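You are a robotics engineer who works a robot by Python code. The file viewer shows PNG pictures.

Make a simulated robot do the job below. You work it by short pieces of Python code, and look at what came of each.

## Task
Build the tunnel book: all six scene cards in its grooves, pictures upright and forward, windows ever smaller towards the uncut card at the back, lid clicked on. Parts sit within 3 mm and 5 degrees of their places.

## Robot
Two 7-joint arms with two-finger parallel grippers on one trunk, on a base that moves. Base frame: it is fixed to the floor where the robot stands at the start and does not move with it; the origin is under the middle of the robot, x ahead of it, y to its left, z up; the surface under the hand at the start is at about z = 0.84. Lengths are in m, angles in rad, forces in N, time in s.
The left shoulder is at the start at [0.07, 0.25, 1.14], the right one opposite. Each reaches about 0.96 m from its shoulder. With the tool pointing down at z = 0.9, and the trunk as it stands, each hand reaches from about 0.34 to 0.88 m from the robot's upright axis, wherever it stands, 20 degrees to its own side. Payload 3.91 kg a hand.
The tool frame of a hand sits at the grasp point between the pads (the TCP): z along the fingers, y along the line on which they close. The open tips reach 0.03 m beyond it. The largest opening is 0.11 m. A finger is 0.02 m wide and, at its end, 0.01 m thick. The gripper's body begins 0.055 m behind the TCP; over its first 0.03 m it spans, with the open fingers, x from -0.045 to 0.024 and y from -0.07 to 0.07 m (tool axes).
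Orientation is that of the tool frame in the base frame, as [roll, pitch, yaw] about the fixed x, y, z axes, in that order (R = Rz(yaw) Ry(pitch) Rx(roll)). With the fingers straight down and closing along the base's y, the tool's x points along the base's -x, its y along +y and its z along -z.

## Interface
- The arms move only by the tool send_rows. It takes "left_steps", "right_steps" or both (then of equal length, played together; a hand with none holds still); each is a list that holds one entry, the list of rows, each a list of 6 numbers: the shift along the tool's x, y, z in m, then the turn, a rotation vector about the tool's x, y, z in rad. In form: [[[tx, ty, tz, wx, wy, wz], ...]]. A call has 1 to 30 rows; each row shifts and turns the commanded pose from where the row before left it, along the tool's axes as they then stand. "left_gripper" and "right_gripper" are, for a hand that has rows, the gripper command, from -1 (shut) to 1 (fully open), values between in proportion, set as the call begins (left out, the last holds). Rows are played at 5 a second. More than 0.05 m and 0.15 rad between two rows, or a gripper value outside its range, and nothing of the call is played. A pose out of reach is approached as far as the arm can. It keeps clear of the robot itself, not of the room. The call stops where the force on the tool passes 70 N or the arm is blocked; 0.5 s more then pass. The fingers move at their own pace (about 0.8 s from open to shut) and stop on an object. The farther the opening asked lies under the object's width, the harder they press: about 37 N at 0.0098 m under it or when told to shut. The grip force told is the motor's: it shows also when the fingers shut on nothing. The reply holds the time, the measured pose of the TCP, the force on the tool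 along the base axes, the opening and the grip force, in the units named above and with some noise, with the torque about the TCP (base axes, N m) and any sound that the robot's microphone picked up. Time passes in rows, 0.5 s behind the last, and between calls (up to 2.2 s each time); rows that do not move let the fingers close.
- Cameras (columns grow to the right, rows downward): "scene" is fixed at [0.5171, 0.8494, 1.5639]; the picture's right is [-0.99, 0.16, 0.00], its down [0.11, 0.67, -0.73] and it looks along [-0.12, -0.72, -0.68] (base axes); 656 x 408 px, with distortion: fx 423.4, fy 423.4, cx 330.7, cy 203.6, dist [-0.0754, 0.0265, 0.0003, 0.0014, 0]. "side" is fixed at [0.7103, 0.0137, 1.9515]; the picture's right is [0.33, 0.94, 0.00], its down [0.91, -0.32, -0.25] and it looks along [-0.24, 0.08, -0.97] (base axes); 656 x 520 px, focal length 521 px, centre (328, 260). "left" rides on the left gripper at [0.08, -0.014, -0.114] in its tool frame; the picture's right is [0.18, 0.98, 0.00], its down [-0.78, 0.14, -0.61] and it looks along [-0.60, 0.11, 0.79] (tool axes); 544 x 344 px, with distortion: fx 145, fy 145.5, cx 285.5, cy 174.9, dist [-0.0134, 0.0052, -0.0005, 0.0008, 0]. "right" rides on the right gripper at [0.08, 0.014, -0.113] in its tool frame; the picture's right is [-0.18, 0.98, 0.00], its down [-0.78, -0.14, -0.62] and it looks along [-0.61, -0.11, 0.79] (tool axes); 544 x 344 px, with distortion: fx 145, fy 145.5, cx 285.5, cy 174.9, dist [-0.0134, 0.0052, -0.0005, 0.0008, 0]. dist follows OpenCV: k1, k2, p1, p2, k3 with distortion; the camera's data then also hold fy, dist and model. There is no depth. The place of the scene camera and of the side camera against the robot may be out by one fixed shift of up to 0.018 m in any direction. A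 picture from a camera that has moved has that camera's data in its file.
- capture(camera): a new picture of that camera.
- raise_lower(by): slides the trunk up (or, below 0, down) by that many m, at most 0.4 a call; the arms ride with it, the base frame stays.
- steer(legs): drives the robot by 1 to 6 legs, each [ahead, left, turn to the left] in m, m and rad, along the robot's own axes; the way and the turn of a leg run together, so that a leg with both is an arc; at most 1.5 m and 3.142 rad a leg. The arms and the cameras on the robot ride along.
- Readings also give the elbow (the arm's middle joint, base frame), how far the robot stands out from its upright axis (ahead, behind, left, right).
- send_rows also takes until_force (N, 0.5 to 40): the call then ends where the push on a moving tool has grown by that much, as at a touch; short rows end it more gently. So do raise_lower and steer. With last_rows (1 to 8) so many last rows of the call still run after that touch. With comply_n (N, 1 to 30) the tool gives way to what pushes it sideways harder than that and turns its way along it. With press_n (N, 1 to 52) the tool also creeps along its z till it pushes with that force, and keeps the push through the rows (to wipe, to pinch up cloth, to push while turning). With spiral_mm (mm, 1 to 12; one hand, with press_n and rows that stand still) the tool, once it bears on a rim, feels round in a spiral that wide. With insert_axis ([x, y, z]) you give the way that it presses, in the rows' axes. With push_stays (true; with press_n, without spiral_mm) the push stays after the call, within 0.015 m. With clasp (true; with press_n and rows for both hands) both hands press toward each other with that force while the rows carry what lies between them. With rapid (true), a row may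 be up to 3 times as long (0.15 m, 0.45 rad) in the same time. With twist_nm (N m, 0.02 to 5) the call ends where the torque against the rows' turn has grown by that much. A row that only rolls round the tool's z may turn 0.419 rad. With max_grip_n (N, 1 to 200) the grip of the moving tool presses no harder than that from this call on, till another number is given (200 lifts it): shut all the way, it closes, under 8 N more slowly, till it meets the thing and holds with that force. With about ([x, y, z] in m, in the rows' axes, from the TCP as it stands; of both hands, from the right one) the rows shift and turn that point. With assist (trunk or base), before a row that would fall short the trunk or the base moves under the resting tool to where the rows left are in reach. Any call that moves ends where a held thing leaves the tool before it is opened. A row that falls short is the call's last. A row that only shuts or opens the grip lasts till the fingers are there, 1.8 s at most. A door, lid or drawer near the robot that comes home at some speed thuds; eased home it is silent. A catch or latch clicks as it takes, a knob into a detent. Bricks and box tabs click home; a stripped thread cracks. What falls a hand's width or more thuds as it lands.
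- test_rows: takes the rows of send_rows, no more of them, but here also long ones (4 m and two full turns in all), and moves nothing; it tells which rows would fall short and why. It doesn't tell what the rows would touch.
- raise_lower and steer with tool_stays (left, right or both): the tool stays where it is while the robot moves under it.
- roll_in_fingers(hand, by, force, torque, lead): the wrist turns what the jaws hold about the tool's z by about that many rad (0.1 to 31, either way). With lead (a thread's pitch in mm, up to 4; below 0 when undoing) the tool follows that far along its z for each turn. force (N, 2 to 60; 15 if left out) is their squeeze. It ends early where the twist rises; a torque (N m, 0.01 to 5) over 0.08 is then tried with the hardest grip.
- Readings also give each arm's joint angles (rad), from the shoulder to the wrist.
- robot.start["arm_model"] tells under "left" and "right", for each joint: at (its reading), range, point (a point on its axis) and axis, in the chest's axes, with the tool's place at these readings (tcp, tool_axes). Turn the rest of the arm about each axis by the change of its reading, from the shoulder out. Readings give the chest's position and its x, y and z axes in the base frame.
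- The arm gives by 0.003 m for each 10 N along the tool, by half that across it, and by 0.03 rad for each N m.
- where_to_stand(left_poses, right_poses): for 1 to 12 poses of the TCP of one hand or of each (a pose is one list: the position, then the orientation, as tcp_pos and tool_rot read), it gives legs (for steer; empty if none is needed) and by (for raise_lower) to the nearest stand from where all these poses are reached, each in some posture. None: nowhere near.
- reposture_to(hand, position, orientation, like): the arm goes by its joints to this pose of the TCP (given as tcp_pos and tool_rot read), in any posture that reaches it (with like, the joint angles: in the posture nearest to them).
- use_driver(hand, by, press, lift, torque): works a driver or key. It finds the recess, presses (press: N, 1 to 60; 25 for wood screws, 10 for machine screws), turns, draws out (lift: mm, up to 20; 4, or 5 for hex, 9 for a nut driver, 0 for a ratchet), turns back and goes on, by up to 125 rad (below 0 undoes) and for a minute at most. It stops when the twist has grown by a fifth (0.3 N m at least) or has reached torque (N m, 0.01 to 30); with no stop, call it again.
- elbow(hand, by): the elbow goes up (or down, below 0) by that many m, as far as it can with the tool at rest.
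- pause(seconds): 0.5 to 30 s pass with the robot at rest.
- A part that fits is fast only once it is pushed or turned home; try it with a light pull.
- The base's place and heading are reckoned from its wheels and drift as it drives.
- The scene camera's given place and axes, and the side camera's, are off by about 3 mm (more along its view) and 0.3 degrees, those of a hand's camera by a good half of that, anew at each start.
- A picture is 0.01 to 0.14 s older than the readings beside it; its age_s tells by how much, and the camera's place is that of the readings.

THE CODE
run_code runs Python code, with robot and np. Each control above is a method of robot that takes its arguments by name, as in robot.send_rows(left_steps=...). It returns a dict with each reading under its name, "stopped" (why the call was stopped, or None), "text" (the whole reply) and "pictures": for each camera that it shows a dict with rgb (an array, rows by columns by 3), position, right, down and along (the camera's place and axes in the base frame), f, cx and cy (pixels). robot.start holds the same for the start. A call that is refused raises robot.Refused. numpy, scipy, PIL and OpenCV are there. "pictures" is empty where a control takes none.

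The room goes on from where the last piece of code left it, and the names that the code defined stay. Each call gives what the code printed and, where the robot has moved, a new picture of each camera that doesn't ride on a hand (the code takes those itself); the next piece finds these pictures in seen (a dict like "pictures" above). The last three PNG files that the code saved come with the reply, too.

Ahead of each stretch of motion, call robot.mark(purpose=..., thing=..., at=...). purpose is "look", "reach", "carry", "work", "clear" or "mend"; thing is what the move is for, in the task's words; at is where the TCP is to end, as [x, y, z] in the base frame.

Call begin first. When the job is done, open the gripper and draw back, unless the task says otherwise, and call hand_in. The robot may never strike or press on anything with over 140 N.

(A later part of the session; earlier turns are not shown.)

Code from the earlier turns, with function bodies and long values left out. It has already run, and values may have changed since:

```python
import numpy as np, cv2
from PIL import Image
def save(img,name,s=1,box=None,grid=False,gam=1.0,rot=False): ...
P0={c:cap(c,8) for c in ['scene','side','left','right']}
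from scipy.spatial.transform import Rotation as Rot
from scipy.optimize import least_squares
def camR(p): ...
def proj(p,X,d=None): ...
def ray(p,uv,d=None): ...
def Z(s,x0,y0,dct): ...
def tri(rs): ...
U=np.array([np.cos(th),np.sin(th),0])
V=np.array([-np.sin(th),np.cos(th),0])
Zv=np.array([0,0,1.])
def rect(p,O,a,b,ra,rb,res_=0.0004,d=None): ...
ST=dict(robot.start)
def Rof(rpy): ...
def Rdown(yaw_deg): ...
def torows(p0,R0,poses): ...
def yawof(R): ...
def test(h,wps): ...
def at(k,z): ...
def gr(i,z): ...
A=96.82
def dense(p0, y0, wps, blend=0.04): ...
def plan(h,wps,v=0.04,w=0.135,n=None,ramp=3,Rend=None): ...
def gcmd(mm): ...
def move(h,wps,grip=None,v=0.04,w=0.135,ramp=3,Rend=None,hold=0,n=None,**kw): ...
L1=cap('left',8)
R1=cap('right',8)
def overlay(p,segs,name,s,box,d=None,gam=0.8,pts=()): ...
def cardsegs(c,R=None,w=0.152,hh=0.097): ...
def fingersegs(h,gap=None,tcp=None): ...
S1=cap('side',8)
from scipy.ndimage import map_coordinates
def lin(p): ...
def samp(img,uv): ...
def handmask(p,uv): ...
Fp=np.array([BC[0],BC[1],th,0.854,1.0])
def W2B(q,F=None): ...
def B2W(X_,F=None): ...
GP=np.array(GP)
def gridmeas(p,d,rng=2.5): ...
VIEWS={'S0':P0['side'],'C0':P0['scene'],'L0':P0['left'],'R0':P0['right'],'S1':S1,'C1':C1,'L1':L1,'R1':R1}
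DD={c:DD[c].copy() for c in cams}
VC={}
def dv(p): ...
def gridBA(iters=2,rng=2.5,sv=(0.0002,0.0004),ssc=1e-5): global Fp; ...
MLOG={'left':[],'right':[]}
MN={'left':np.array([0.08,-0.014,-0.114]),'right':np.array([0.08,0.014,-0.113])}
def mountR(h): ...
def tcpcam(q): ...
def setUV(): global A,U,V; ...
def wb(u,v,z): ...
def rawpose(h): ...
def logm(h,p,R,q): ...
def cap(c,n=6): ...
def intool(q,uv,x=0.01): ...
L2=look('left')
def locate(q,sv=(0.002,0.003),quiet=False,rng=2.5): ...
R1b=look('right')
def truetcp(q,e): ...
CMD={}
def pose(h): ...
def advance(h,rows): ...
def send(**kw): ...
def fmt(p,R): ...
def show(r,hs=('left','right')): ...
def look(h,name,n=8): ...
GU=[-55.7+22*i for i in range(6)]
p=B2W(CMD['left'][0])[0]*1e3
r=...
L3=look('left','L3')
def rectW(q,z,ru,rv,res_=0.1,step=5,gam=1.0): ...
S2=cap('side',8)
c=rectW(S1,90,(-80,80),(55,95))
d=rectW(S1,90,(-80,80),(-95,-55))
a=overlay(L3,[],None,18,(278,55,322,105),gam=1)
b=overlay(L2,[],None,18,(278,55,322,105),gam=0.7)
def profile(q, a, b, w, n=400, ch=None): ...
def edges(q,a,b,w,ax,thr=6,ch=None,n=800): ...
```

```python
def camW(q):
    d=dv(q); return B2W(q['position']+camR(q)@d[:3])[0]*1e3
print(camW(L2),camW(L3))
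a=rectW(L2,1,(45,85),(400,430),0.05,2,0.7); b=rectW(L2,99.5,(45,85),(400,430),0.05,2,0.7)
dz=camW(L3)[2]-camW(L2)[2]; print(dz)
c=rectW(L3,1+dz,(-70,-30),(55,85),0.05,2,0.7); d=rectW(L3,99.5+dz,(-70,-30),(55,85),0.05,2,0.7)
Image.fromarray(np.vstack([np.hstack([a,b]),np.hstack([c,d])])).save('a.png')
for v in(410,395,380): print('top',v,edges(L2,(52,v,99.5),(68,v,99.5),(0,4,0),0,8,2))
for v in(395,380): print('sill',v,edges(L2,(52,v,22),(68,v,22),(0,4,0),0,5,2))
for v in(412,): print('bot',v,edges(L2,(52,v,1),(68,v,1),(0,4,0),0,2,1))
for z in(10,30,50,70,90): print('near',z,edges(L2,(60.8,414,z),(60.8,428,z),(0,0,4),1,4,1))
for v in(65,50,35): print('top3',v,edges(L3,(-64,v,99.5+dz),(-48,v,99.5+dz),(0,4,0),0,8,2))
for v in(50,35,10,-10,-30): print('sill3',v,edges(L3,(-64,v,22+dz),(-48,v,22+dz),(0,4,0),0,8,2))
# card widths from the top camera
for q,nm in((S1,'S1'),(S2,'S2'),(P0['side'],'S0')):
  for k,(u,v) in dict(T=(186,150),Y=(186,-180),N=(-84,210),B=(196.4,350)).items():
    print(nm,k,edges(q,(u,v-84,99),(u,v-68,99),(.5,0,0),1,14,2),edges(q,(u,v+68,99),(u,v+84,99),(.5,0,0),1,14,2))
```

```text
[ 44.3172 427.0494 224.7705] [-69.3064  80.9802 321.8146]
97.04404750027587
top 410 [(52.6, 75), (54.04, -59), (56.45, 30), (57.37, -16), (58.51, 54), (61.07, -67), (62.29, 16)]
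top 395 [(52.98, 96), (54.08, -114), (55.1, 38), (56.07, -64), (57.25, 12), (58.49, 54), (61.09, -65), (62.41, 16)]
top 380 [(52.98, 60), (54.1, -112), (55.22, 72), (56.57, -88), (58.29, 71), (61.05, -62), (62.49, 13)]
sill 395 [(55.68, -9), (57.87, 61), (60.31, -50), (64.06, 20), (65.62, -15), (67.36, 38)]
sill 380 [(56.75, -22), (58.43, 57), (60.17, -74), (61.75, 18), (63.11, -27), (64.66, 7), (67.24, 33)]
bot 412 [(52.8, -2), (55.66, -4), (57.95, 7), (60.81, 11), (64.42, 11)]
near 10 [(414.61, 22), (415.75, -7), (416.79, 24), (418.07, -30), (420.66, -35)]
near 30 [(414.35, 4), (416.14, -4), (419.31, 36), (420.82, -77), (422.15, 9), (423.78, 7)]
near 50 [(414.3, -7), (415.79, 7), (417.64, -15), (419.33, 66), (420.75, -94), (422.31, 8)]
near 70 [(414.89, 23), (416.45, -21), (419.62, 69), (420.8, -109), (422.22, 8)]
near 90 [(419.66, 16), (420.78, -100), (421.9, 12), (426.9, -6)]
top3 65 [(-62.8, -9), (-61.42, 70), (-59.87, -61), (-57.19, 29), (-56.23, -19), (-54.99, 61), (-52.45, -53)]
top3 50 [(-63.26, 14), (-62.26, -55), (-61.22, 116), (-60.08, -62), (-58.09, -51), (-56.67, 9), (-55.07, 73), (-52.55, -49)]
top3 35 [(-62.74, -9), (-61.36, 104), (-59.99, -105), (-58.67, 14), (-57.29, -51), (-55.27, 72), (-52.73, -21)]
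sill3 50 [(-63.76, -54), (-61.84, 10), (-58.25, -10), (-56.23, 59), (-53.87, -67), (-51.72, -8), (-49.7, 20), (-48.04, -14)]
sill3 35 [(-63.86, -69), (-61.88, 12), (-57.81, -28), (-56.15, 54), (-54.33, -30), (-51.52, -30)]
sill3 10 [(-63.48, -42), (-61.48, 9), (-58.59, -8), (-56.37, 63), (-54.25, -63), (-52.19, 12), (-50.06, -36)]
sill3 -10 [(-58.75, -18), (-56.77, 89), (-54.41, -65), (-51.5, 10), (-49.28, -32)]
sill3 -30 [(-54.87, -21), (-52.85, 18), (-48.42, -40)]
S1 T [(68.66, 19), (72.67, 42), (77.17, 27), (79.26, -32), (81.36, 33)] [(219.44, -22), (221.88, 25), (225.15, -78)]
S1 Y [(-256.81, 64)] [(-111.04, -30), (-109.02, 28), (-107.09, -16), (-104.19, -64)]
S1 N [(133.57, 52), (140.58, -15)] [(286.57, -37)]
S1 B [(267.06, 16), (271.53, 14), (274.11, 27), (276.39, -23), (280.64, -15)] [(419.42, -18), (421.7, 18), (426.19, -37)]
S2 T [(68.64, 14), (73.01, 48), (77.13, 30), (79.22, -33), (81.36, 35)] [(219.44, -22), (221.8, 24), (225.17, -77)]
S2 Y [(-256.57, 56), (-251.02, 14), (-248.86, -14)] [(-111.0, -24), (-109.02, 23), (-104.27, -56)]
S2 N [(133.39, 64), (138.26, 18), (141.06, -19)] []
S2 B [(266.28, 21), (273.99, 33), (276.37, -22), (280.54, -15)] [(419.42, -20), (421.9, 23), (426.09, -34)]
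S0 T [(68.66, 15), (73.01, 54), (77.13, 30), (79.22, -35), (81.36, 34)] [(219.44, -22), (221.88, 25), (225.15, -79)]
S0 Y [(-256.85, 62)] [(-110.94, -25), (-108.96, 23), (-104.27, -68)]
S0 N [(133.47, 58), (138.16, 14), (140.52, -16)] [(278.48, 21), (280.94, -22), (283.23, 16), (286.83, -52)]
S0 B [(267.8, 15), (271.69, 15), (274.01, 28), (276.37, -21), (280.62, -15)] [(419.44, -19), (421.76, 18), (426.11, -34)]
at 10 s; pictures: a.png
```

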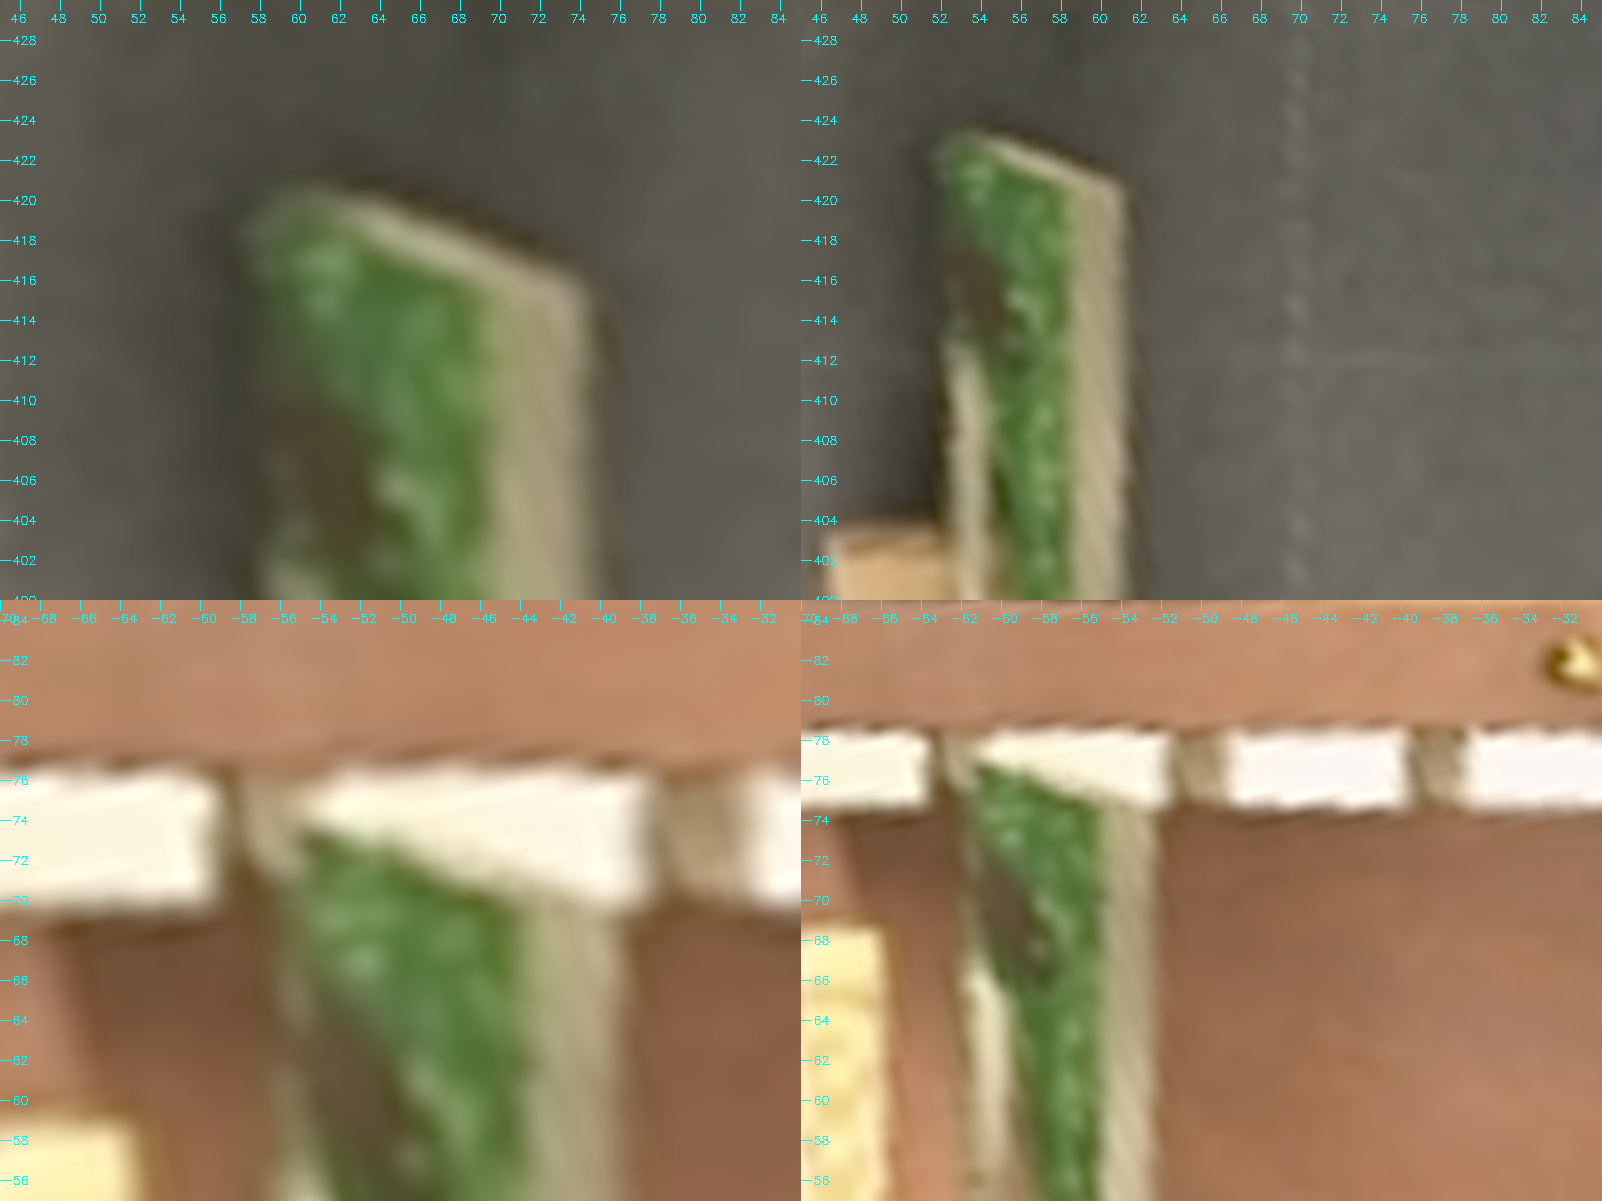

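```python
def campose(q):
    d=dv(q); R=camR(q); return q['position']+R@d[:3],R@Rot.from_rotvec(d[3:]).as_matrix()
def carryover(qa,qb,ptsW):
    ca,Ra=campose(qa);cb,Rb=campose(qb); X_=W2B(np.array(ptsW,float)/1e3)
    return B2W((X_-ca)@Ra@Rb.T+cb)*1e3
print(carryover(L2,L3,[(60,420.6,1),(60,420.6,99.5),(60,268.8,1)]))
def nudge(h,du,dv_,dz,dyaw=0,rotW=(0,0),n=3,then=None,**kw):
    # relative move in work axes (mm, deg, mrad about U and V); sideways part first, eased
    p,R=CMD[h]; w=U*rotW[0]/1e3+V*rotW[1]/1e3+Zv*np.radians(dyaw); ps=[]
    for i in range(1,n+1):
        t=i/n; f=min(1,t*1.6); f=f*f*(3-2*f); g=t*t*(3-2*t)
        ps.append((p+(U*du+V*dv_)*f/1e3+Zv*dz*g/1e3,Rot.from_rotvec(w*f).as_matrix()@R))
    kw[h+'_steps']=[torows(p,R,ps)]; r=send(**kw); show(r,(h,)); return r
robot.mark(purpose='carry',thing='green scene card into the front groove',at=wb(-56,2,118).tolist())
r=nudge('left',-1.85,0.85,-4.5,0.3,(0,-12),n=3)
L4=look('left','L4')
def cardcheck(q,g,zb,sg=1,name='a.png'):
    # g: groove centre; zb: height of the card's bottom edge; sg: side of the camera
    rv=(55,85) if sg>0 else (-85,-55)
    Image.fromarray(np.hstack([rectW(q,zb,(g-20,g+20),rv,0.05,2,0.7),rectW(q,zb+98.5,(g-20,g+20),rv,0.05,2,0.7)])).save(name)
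    print('cam',camW(q))
    for v in(65,50,35): print('top',v,edges(q,(g-4,sg*v,zb+98.5),(g+4,sg*v,zb+98.5),(0,4,0),0,20,2))
    for v in(50,35,10,-10): print('sill',v,edges(q,(g-4,sg*v,zb+21),(g+4,sg*v,zb+21),(0,4,0),0,20,2))
    print('mouths',edges(q,(-80,sg*73,90),(80,sg*73,90),(0,1.5,0),0,35,2))
    print('wall',[edges(q,(u,sg*72,90),(u,sg*82,90),(3,0,0),1,40,2) for u in(-65,-45,-23,21,43)])
cardcheck(L4,-56.05,1+camW(L4)[2]-camW(L2)[2])
print(carryover(L2,L4,[(60,420.6,1),(60,420.6,99.5),(60,268.8,1)]))
```

```text
[[-53.3181  74.8883  98.0556]
 [-53.4749  74.6772 196.5553]
 [-54.4998 -76.9068  97.7285]]
t 11.3 stopped None {}
  left cmd [-57.6   2.8 204.5] yaw 0.30 tilt [-12.  -0.] | read [-55.5   3.2 203. ] yaw 0.27 tilt [-10.6   3. ] F [0.7, -0.3, -0.9] T [-0.01, -0.04, 0.02] gap 0.0015 grip 37.4 j6,7 [-1.667, 0.168]
locate left 59 mad 0.14 dW [ 0.42 -0.17  0.02] rotW [ 0.4  0.8 -1.5] sd [0.36 0.34 0.23 1.02 0.84 0.68]
  left located [-57.4   2.1 203. ] yaw 0.22 tilt [-11.3   3.5] | given [-57.6   2.3 203. ] yaw 0.31 tilt [-12.1   3.1]
cam [-74.202   81.6418 316.8417]
top 65 [(-58.12, 58), (-55.58, -58)]
top 50 [(-58.15, 73), (-55.57, -49)]
top 35 [(-58.25, 64)]
sill 50 [(-58.38, 77), (-55.84, -95)]
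sill 35 [(-59.85, -28), (-58.15, 82), (-56.23, -52), (-53.3, -30)]
sill 10 [(-58.03, 69), (-55.92, -68)]
sill -10 [(-58.32, 83), (-55.87, -65)]
mouths [(-73.39, 74), (-59.17, -66), (-56.57, -42), (-37.35, -96), (-31.14, 77), (-14.72, -87), (-8.71, 71), (6.91, -73), (12.92, 56), (29.14, -70), (34.94, 47), (50.96, -61), (57.37, 39), (69.79, -93)]
wall [[(75.98, -103)], [(75.94, -120)], [(76.03, -139)], [(76.01, -83)], [(76.04, -98)]]
[[-55.3744  76.2225  93.2864]
 [-56.7553  75.7784 191.7757]
 [-55.1606 -75.5758  92.6049]]
at 11 s; pictures: scene, side, a.png
```

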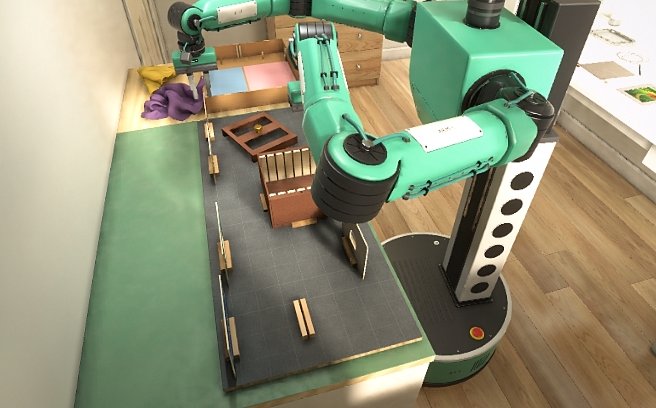

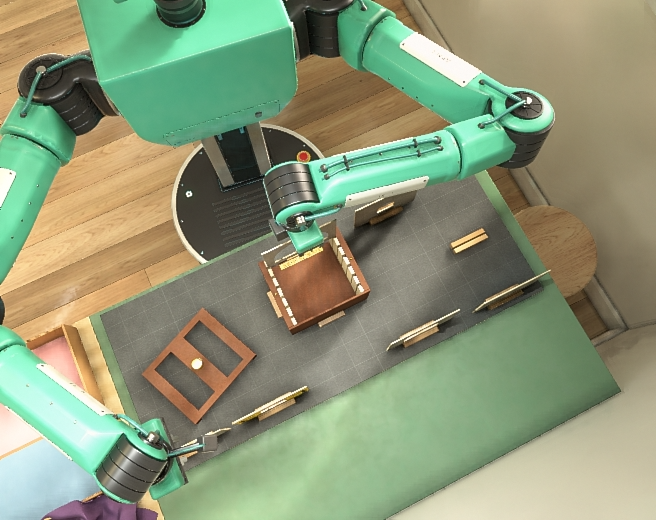

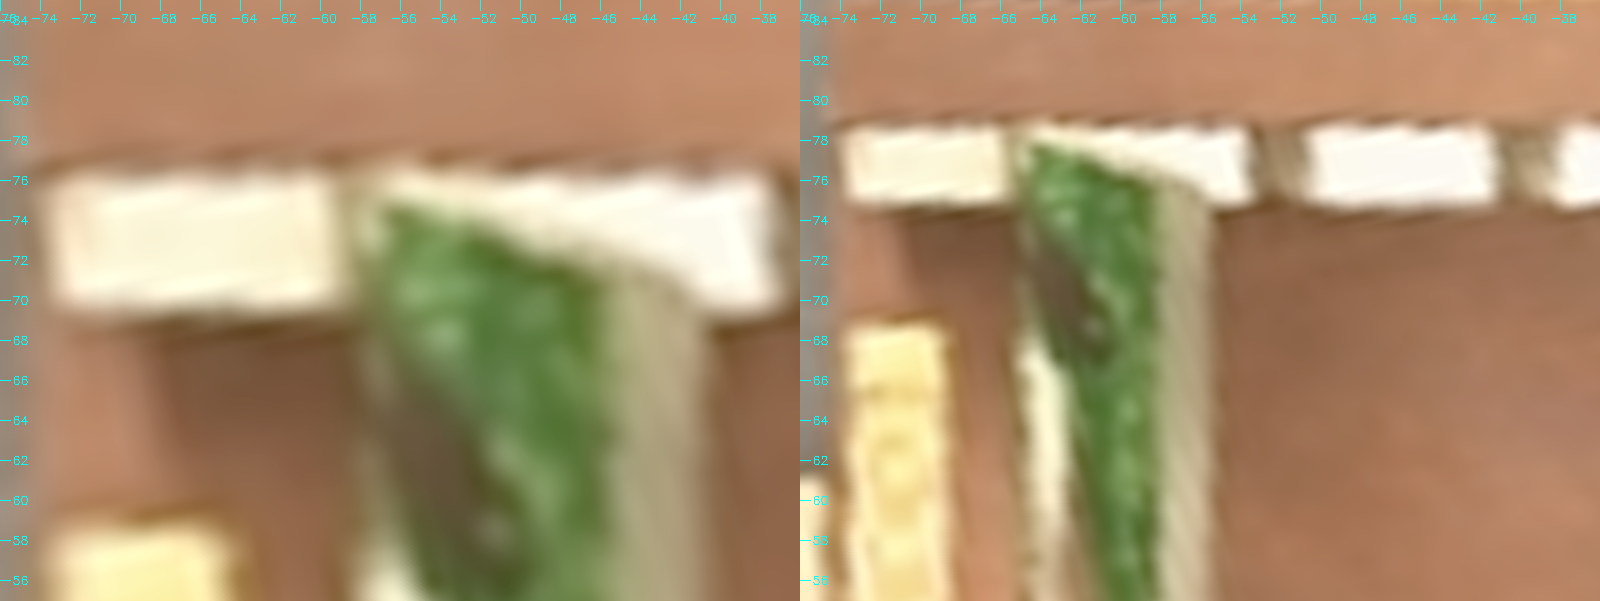

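```python
def insert(h,du,dv_,dyaw=0,rotW=(0,0),gap=3.2,depth=81,uf=3.0,pre=0):
    p,R=CMD[h]; w=U*rotW[0]/1e3+V*rotW[1]/1e3+Zv*np.radians(dyaw); R2=Rot.from_rotvec(w).as_matrix()@R
    p2=p+(U*du+V*dv_)/1e3
    zs=[min(max(gap-3,0)*0.5,3)+0.3,max(gap-3,0)+1.0]; 
    while zs[-1]<gap+2.5: zs.append(zs[-1]+1.2)
    zs.append(zs[-1]+3); end=gap+depth
    zs+=list(np.linspace(zs[-1],end-7,4)[1:]); zs.append(end-4.5)
    while zs[-1]<end+3: zs.append(zs[-1]+1.1)
    rows=torows(p,R,[(p2-Zv*z/1e3,R2) for z in zs]); z0=rawpose(h)[0][2]
    r=send(**{h+'_steps':[rows],'until_force':uf}); print('rows',len(rows),'went down %.1f of %.1f'%((z0-rawpose(h)[0][2])*1e3,zs[-1]))
    show(r,(h,)); return r
r=insert('left',0.6,-0.45,-0.1,(-4,0))
print(r['text'])
L5=look('left','L5')
save(L5['f32'],'a.png',6,(190,10,420,200),True,0.8)
```

```text
rows 18 went down 16.4 of 87.4
t 13.9 stopped stopped in row 8 (left hand): the force on the tool changed by as much as was asked; the commanded pose now lies on the row's line, as far along as the tool got {'stopped in row 8 (left hand)': "the force on the tool changed by as much as was asked; the commanded pose now lies on the row's line, as far along as the tool got"}
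  left cmd [-56.9   2.4 117.1] yaw 0.20 tilt [-12.  -4.] | read [-56.3   3.2 186.6] yaw 0.27 tilt [-11.6   3. ] F [0.0, -0.1, 0.1] T [0.02, -0.02, 0.01] gap 0.0015 grip 37.2 j6,7 [-1.639, 0.169]
time_s: 13.9
left_tcp_pos: [0.4281, 0.0676, 1.0389]
left_tool_rot: [3.13, -0.003, 1.695]
left_ft_force: [0.0, -0.1, 0.1]
left_ft_torque: [0.02, -0.02, 0.01]
left_finger_gap: 0.0015
left_gripper_force: 37.2
left_joint angles: [1.749, 0.538, -1.485, 2.142, 1.778, -1.639, 0.169]
left_elbow: [0.4205, 0.4361, 1.2025]
right_tcp_pos: [0.7111, -0.2594, 1.0067]
right_tool_rot: [3.141, 0.002, 1.69]
right_ft_force: [0.4, 0.3, -0.3]
right_ft_torque: [0.01, 0.01, -0.02]
right_finger_gap: 0.0263
right_gripper_force: 0.1
right_joint angles: [1.658, 0.63, -1.555, 1.29, -1.525, 1.653, -1.03]
right_elbow: [0.4039, -0.4715, 1.1699]
left joints allow a turn about the tool's z of: [3.142, -3.491]
trunk travel left (down, up): [-0.573, 0.367]
robot x, y, heading: [-0.0028, 0.0001, 0.002]
stands out: [0.77, 0.29, 0.506, 0.544]
chest position: [0.0048, -0.0007, 1.1379]
chest axes: [[1.0, 0.0, -0.0043], [0.0, 1.0, 0.0005], [0.0043, -0.0005, 1.0]]
stopped in row 8 (left hand): the force on the tool changed by as much as was asked; the commanded pose now lies on the row's line, as far along as the tool got
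locate left 53 mad 0.16 dW [-0.64 -1.63 -1.37] rotW [ 0.3  1.  -0.6] sd [0.33 0.32 0.24 1.06 0.84 0.65]
  left located [-57.4   2.7 185.8] yaw 0.21 tilt [-10.8   1.8] | given [-56.6   4.3 187.2] yaw 0.24 tilt [-11.8   1.5]
at 14 s; pictures: scene, side, a.png
```

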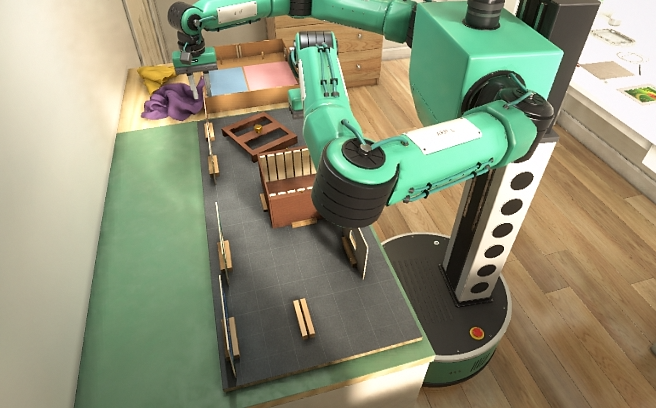

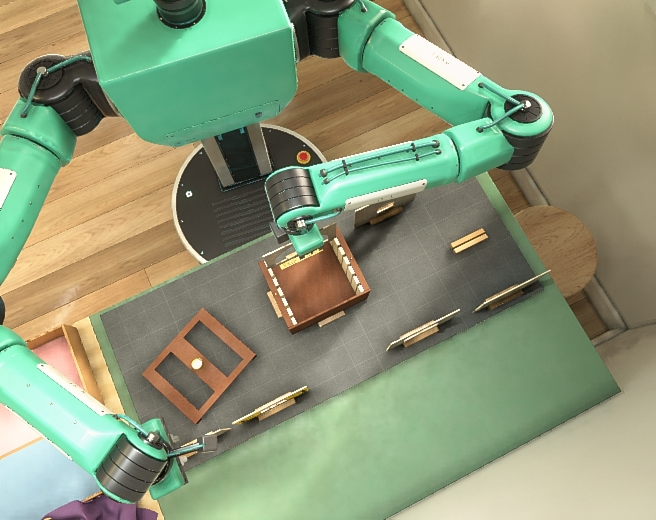

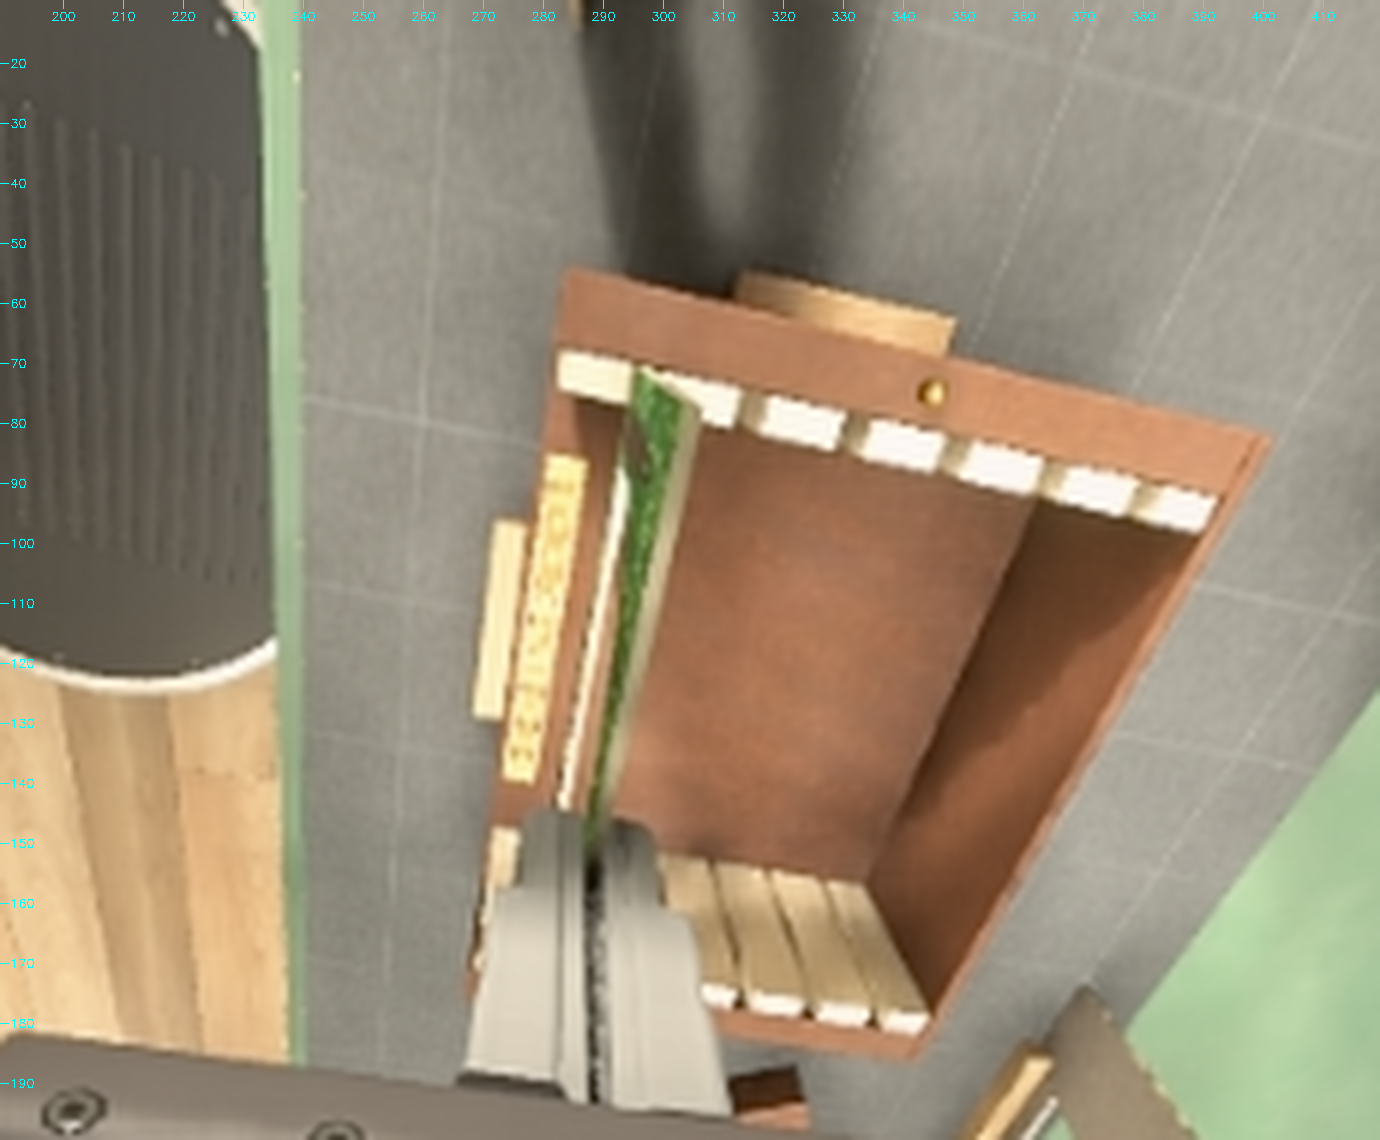

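```python
p,R=CMD['left']; CMD['left']=(p+Zv*(204.5-17.0-117.1)/1e3,R)
zb=1+camW(L5)[2]-camW(L2)[2]; print(zb)
cardcheck(L5,-56.05,zb)
print(carryover(L2,L5,[(60,420.6,1),(60,420.6,99.5),(60,268.8,1)]))
Image.fromarray(np.hstack([overlay(q,[],None,14,(272,58,312,160),gam=0.8) for q in (L3,L4,L5)])).save('b.png')
S3=cap('side',8); save(S3['f32'],'c.png',12,(250,205,350,290),True,0.8)
```

```text
75.78436949788849
cam [-74.183   82.4764 299.5549]
top 65 [(-58.16, 64), (-55.63, -69)]
top 50 [(-58.19, 77), (-55.61, -53)]
top 35 [(-58.34, 71)]
sill 50 [(-58.48, 91), (-55.62, -105)]
sill 35 [(-58.19, 90), (-56.01, -72), (-53.3, -30)]
sill 10 [(-57.96, 74), (-55.86, -70)]
sill -10 [(-58.2, 97), (-55.75, -68)]
mouths [(-73.39, 93), (-58.97, -78), (-36.95, -87), (-30.54, 62), (-14.92, -100), (-8.91, 70), (6.91, -69), (12.92, 48), (29.34, -65), (35.34, 48), (50.96, -58), (69.79, -84)]
wall [[(76.71, -110)], [(72.85, 53), (76.53, -123)], [(76.48, -139)], [(76.67, -104)], [(76.39, -84)]]
[[-55.4634  76.6035  76.002 ]
 [-56.7976  76.3572 174.4927]
 [-55.2939 -75.1959  75.6247]]
at 14 s; pictures: a.png, b.png, c.png
```

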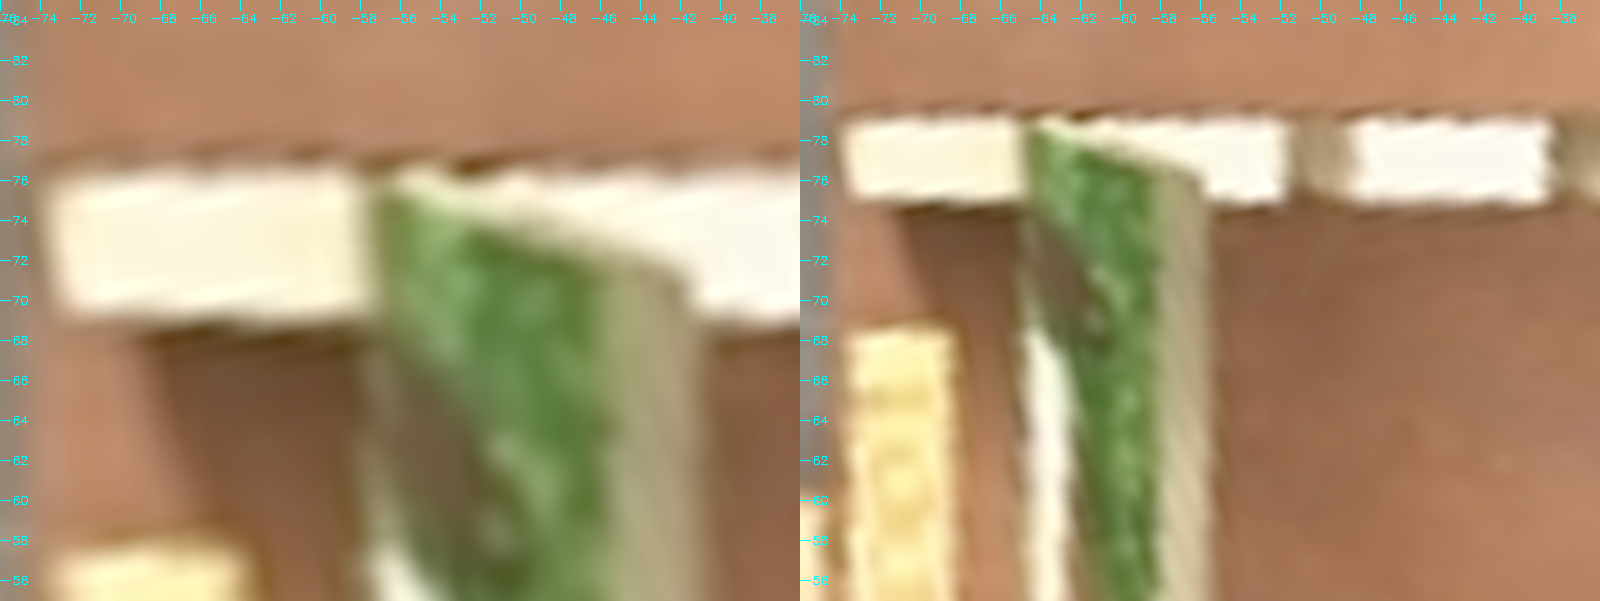

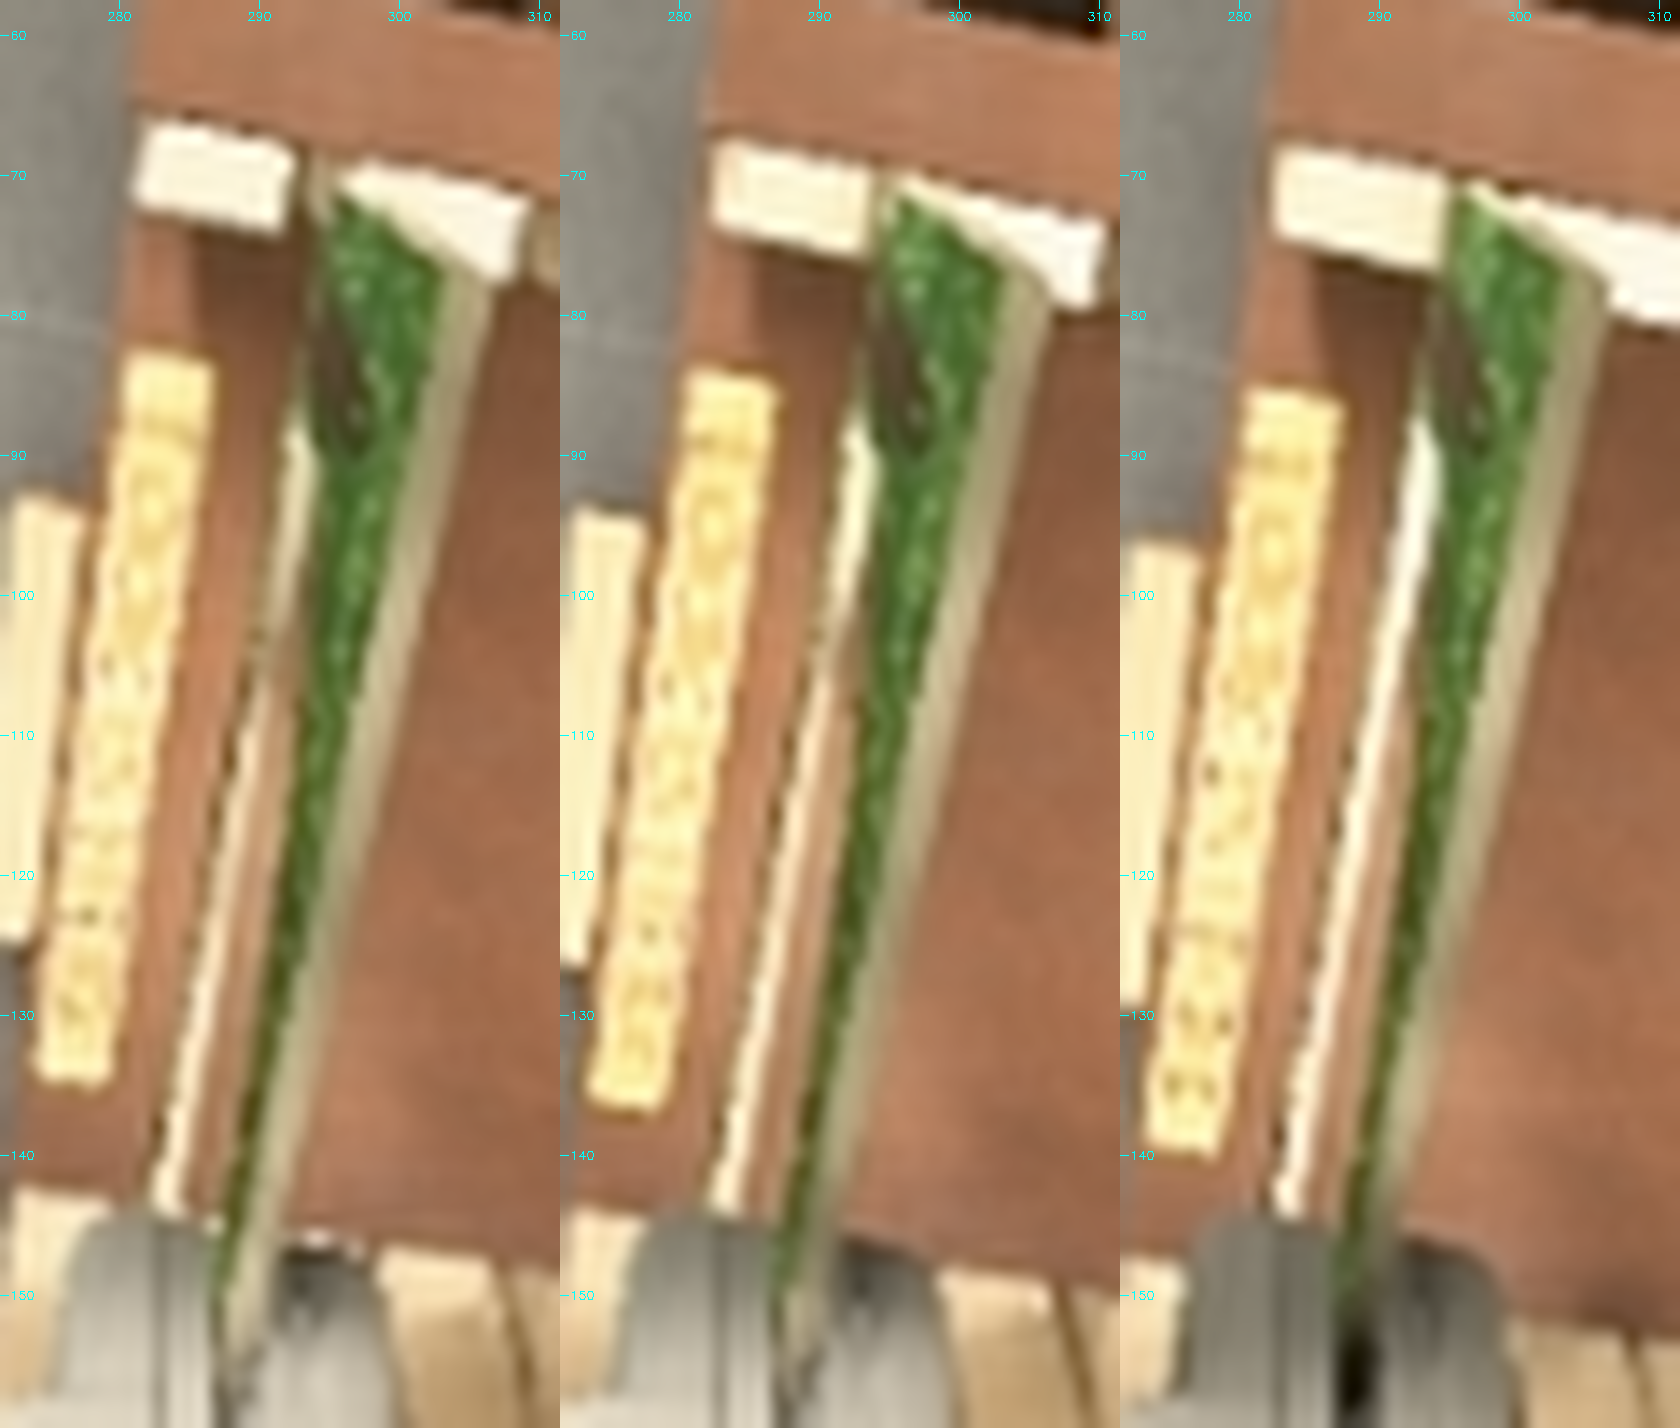

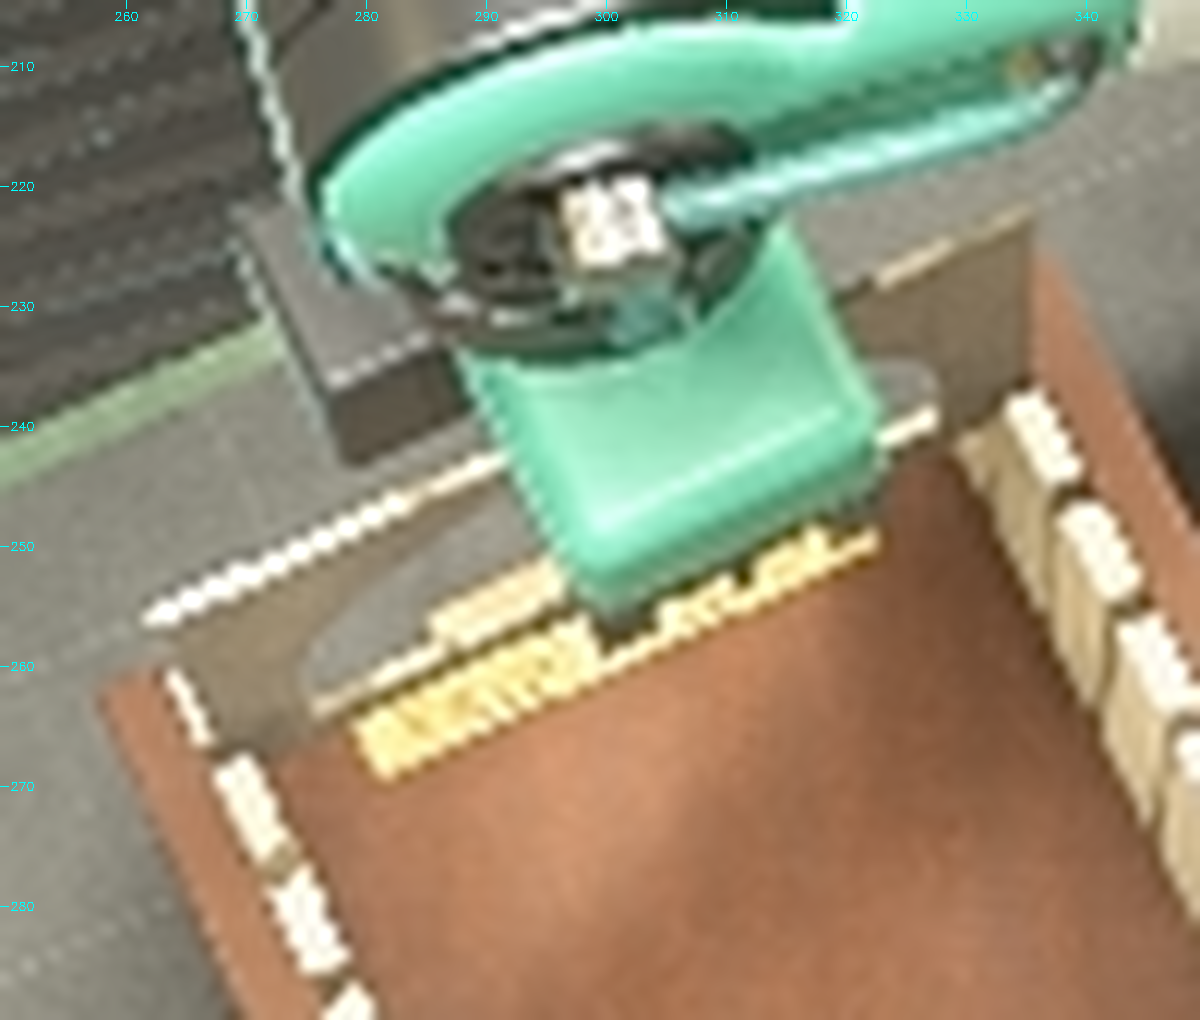

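```python
def down(h,zs,du=0,dv_=0,uf=5.0,nlat=1,**kw):
    p,R=CMD[h]; z0=rawpose(h)[0][2]
    rows=torows(p,R,[(p+(U*du+V*dv_)/1e3*min(1,(i+1)/nlat)-Zv*z/1e3,R) for i,z in enumerate(zs)])
    r=send(**{h+'_steps':[rows],'until_force':uf},**kw); went=(z0-rawpose(h)[0][2])*1e3
    print('rows',len(rows),'went down %.1f of %.1f'%(went,zs[-1]))
    if r['stopped']: q,R=CMD[h]; CMD[h]=(q+Zv*(zs[-1]-went)/1e3,R)
    show(r,(h,)); return r
r=down('left',[1.5,4,8,25,42,58,61,62.5,63.7,64.9,66,67,68,69,70,71],0.9,-0.6,5.0,2)
L6=look('left','L6')
zb=1+camW(L6)[2]-camW(L2)[2]; print(zb)
cardcheck(L6,-56.05,zb)
save(L6['f32'],'b.png',6,(190,10,420,200),True,0.8)
```

```text
rows 16 went down 65.8 of 71.0
t 18.6 stopped stopped in row 14 (left hand): the force on the tool changed by as much as was asked; the commanded pose now lies on the row's line, as far along as the tool got {'stopped in row 14 (left hand)': "the force on the tool changed by as much as was asked; the commanded pose now lies on the row's line, as far along as the tool got"}
  left cmd [-56.    1.8 121.7] yaw 0.20 tilt [-12.  -4.] | read [-54.7   3.1 120.8] yaw 0.21 tilt [-16.6  -0. ] F [0.2, 0.3, -0.8] T [-0.01, 0.02, -0.01] gap 0.0015 grip 37.1 j6,7 [-1.576, 0.183]
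locate left 41 mad 0.10 dW [ 1.53 -0.38 -0.34] rotW [-0.2  2.1 -1.6] sd [0.24 0.22 0.19 0.91 0.73 0.57]
  left located [-56.4   1.7 121.4] yaw 0.11 tilt [-15.9  -0.3] | given [-57.6   2.1 121.8] yaw 0.20 tilt [-18.   -0.1]
11.103816657921726
cam [-73.5633  81.6919 234.8743]
top 65 [(-59.09, 33), (-56.84, 61), (-54.2, -85)]
top 50 [(-60.02, 46), (-56.81, 55), (-54.24, -55)]
top 35 [(-56.85, 47), (-54.37, -27)]
sill 50 [(-56.92, 47), (-54.68, -53), (-53.05, 22)]
sill 35 [(-57.02, 92), (-54.66, -94)]
sill 10 [(-57.05, 79), (-54.44, -112)]
sill -10 [(-57.41, 92), (-54.3, -81)]
mouths [(-72.79, 127), (-58.57, -134), (-54.57, 41), (-51.36, 104), (-36.55, -123), (-29.94, 93), (-14.52, -141), (-7.91, 92), (7.71, -131), (13.92, 65), (29.54, -91), (35.94, 68), (51.76, -82), (57.97, 62), (70.39, -128)]
wall [[(76.98, -206), (77.94, 49)], [(76.86, -213), (77.83, 48)], [(76.73, -214), (77.71, 50)], [(76.51, -185)], [(76.44, -170)]]
at 19 s; pictures: scene, side, a.png, b.png
```

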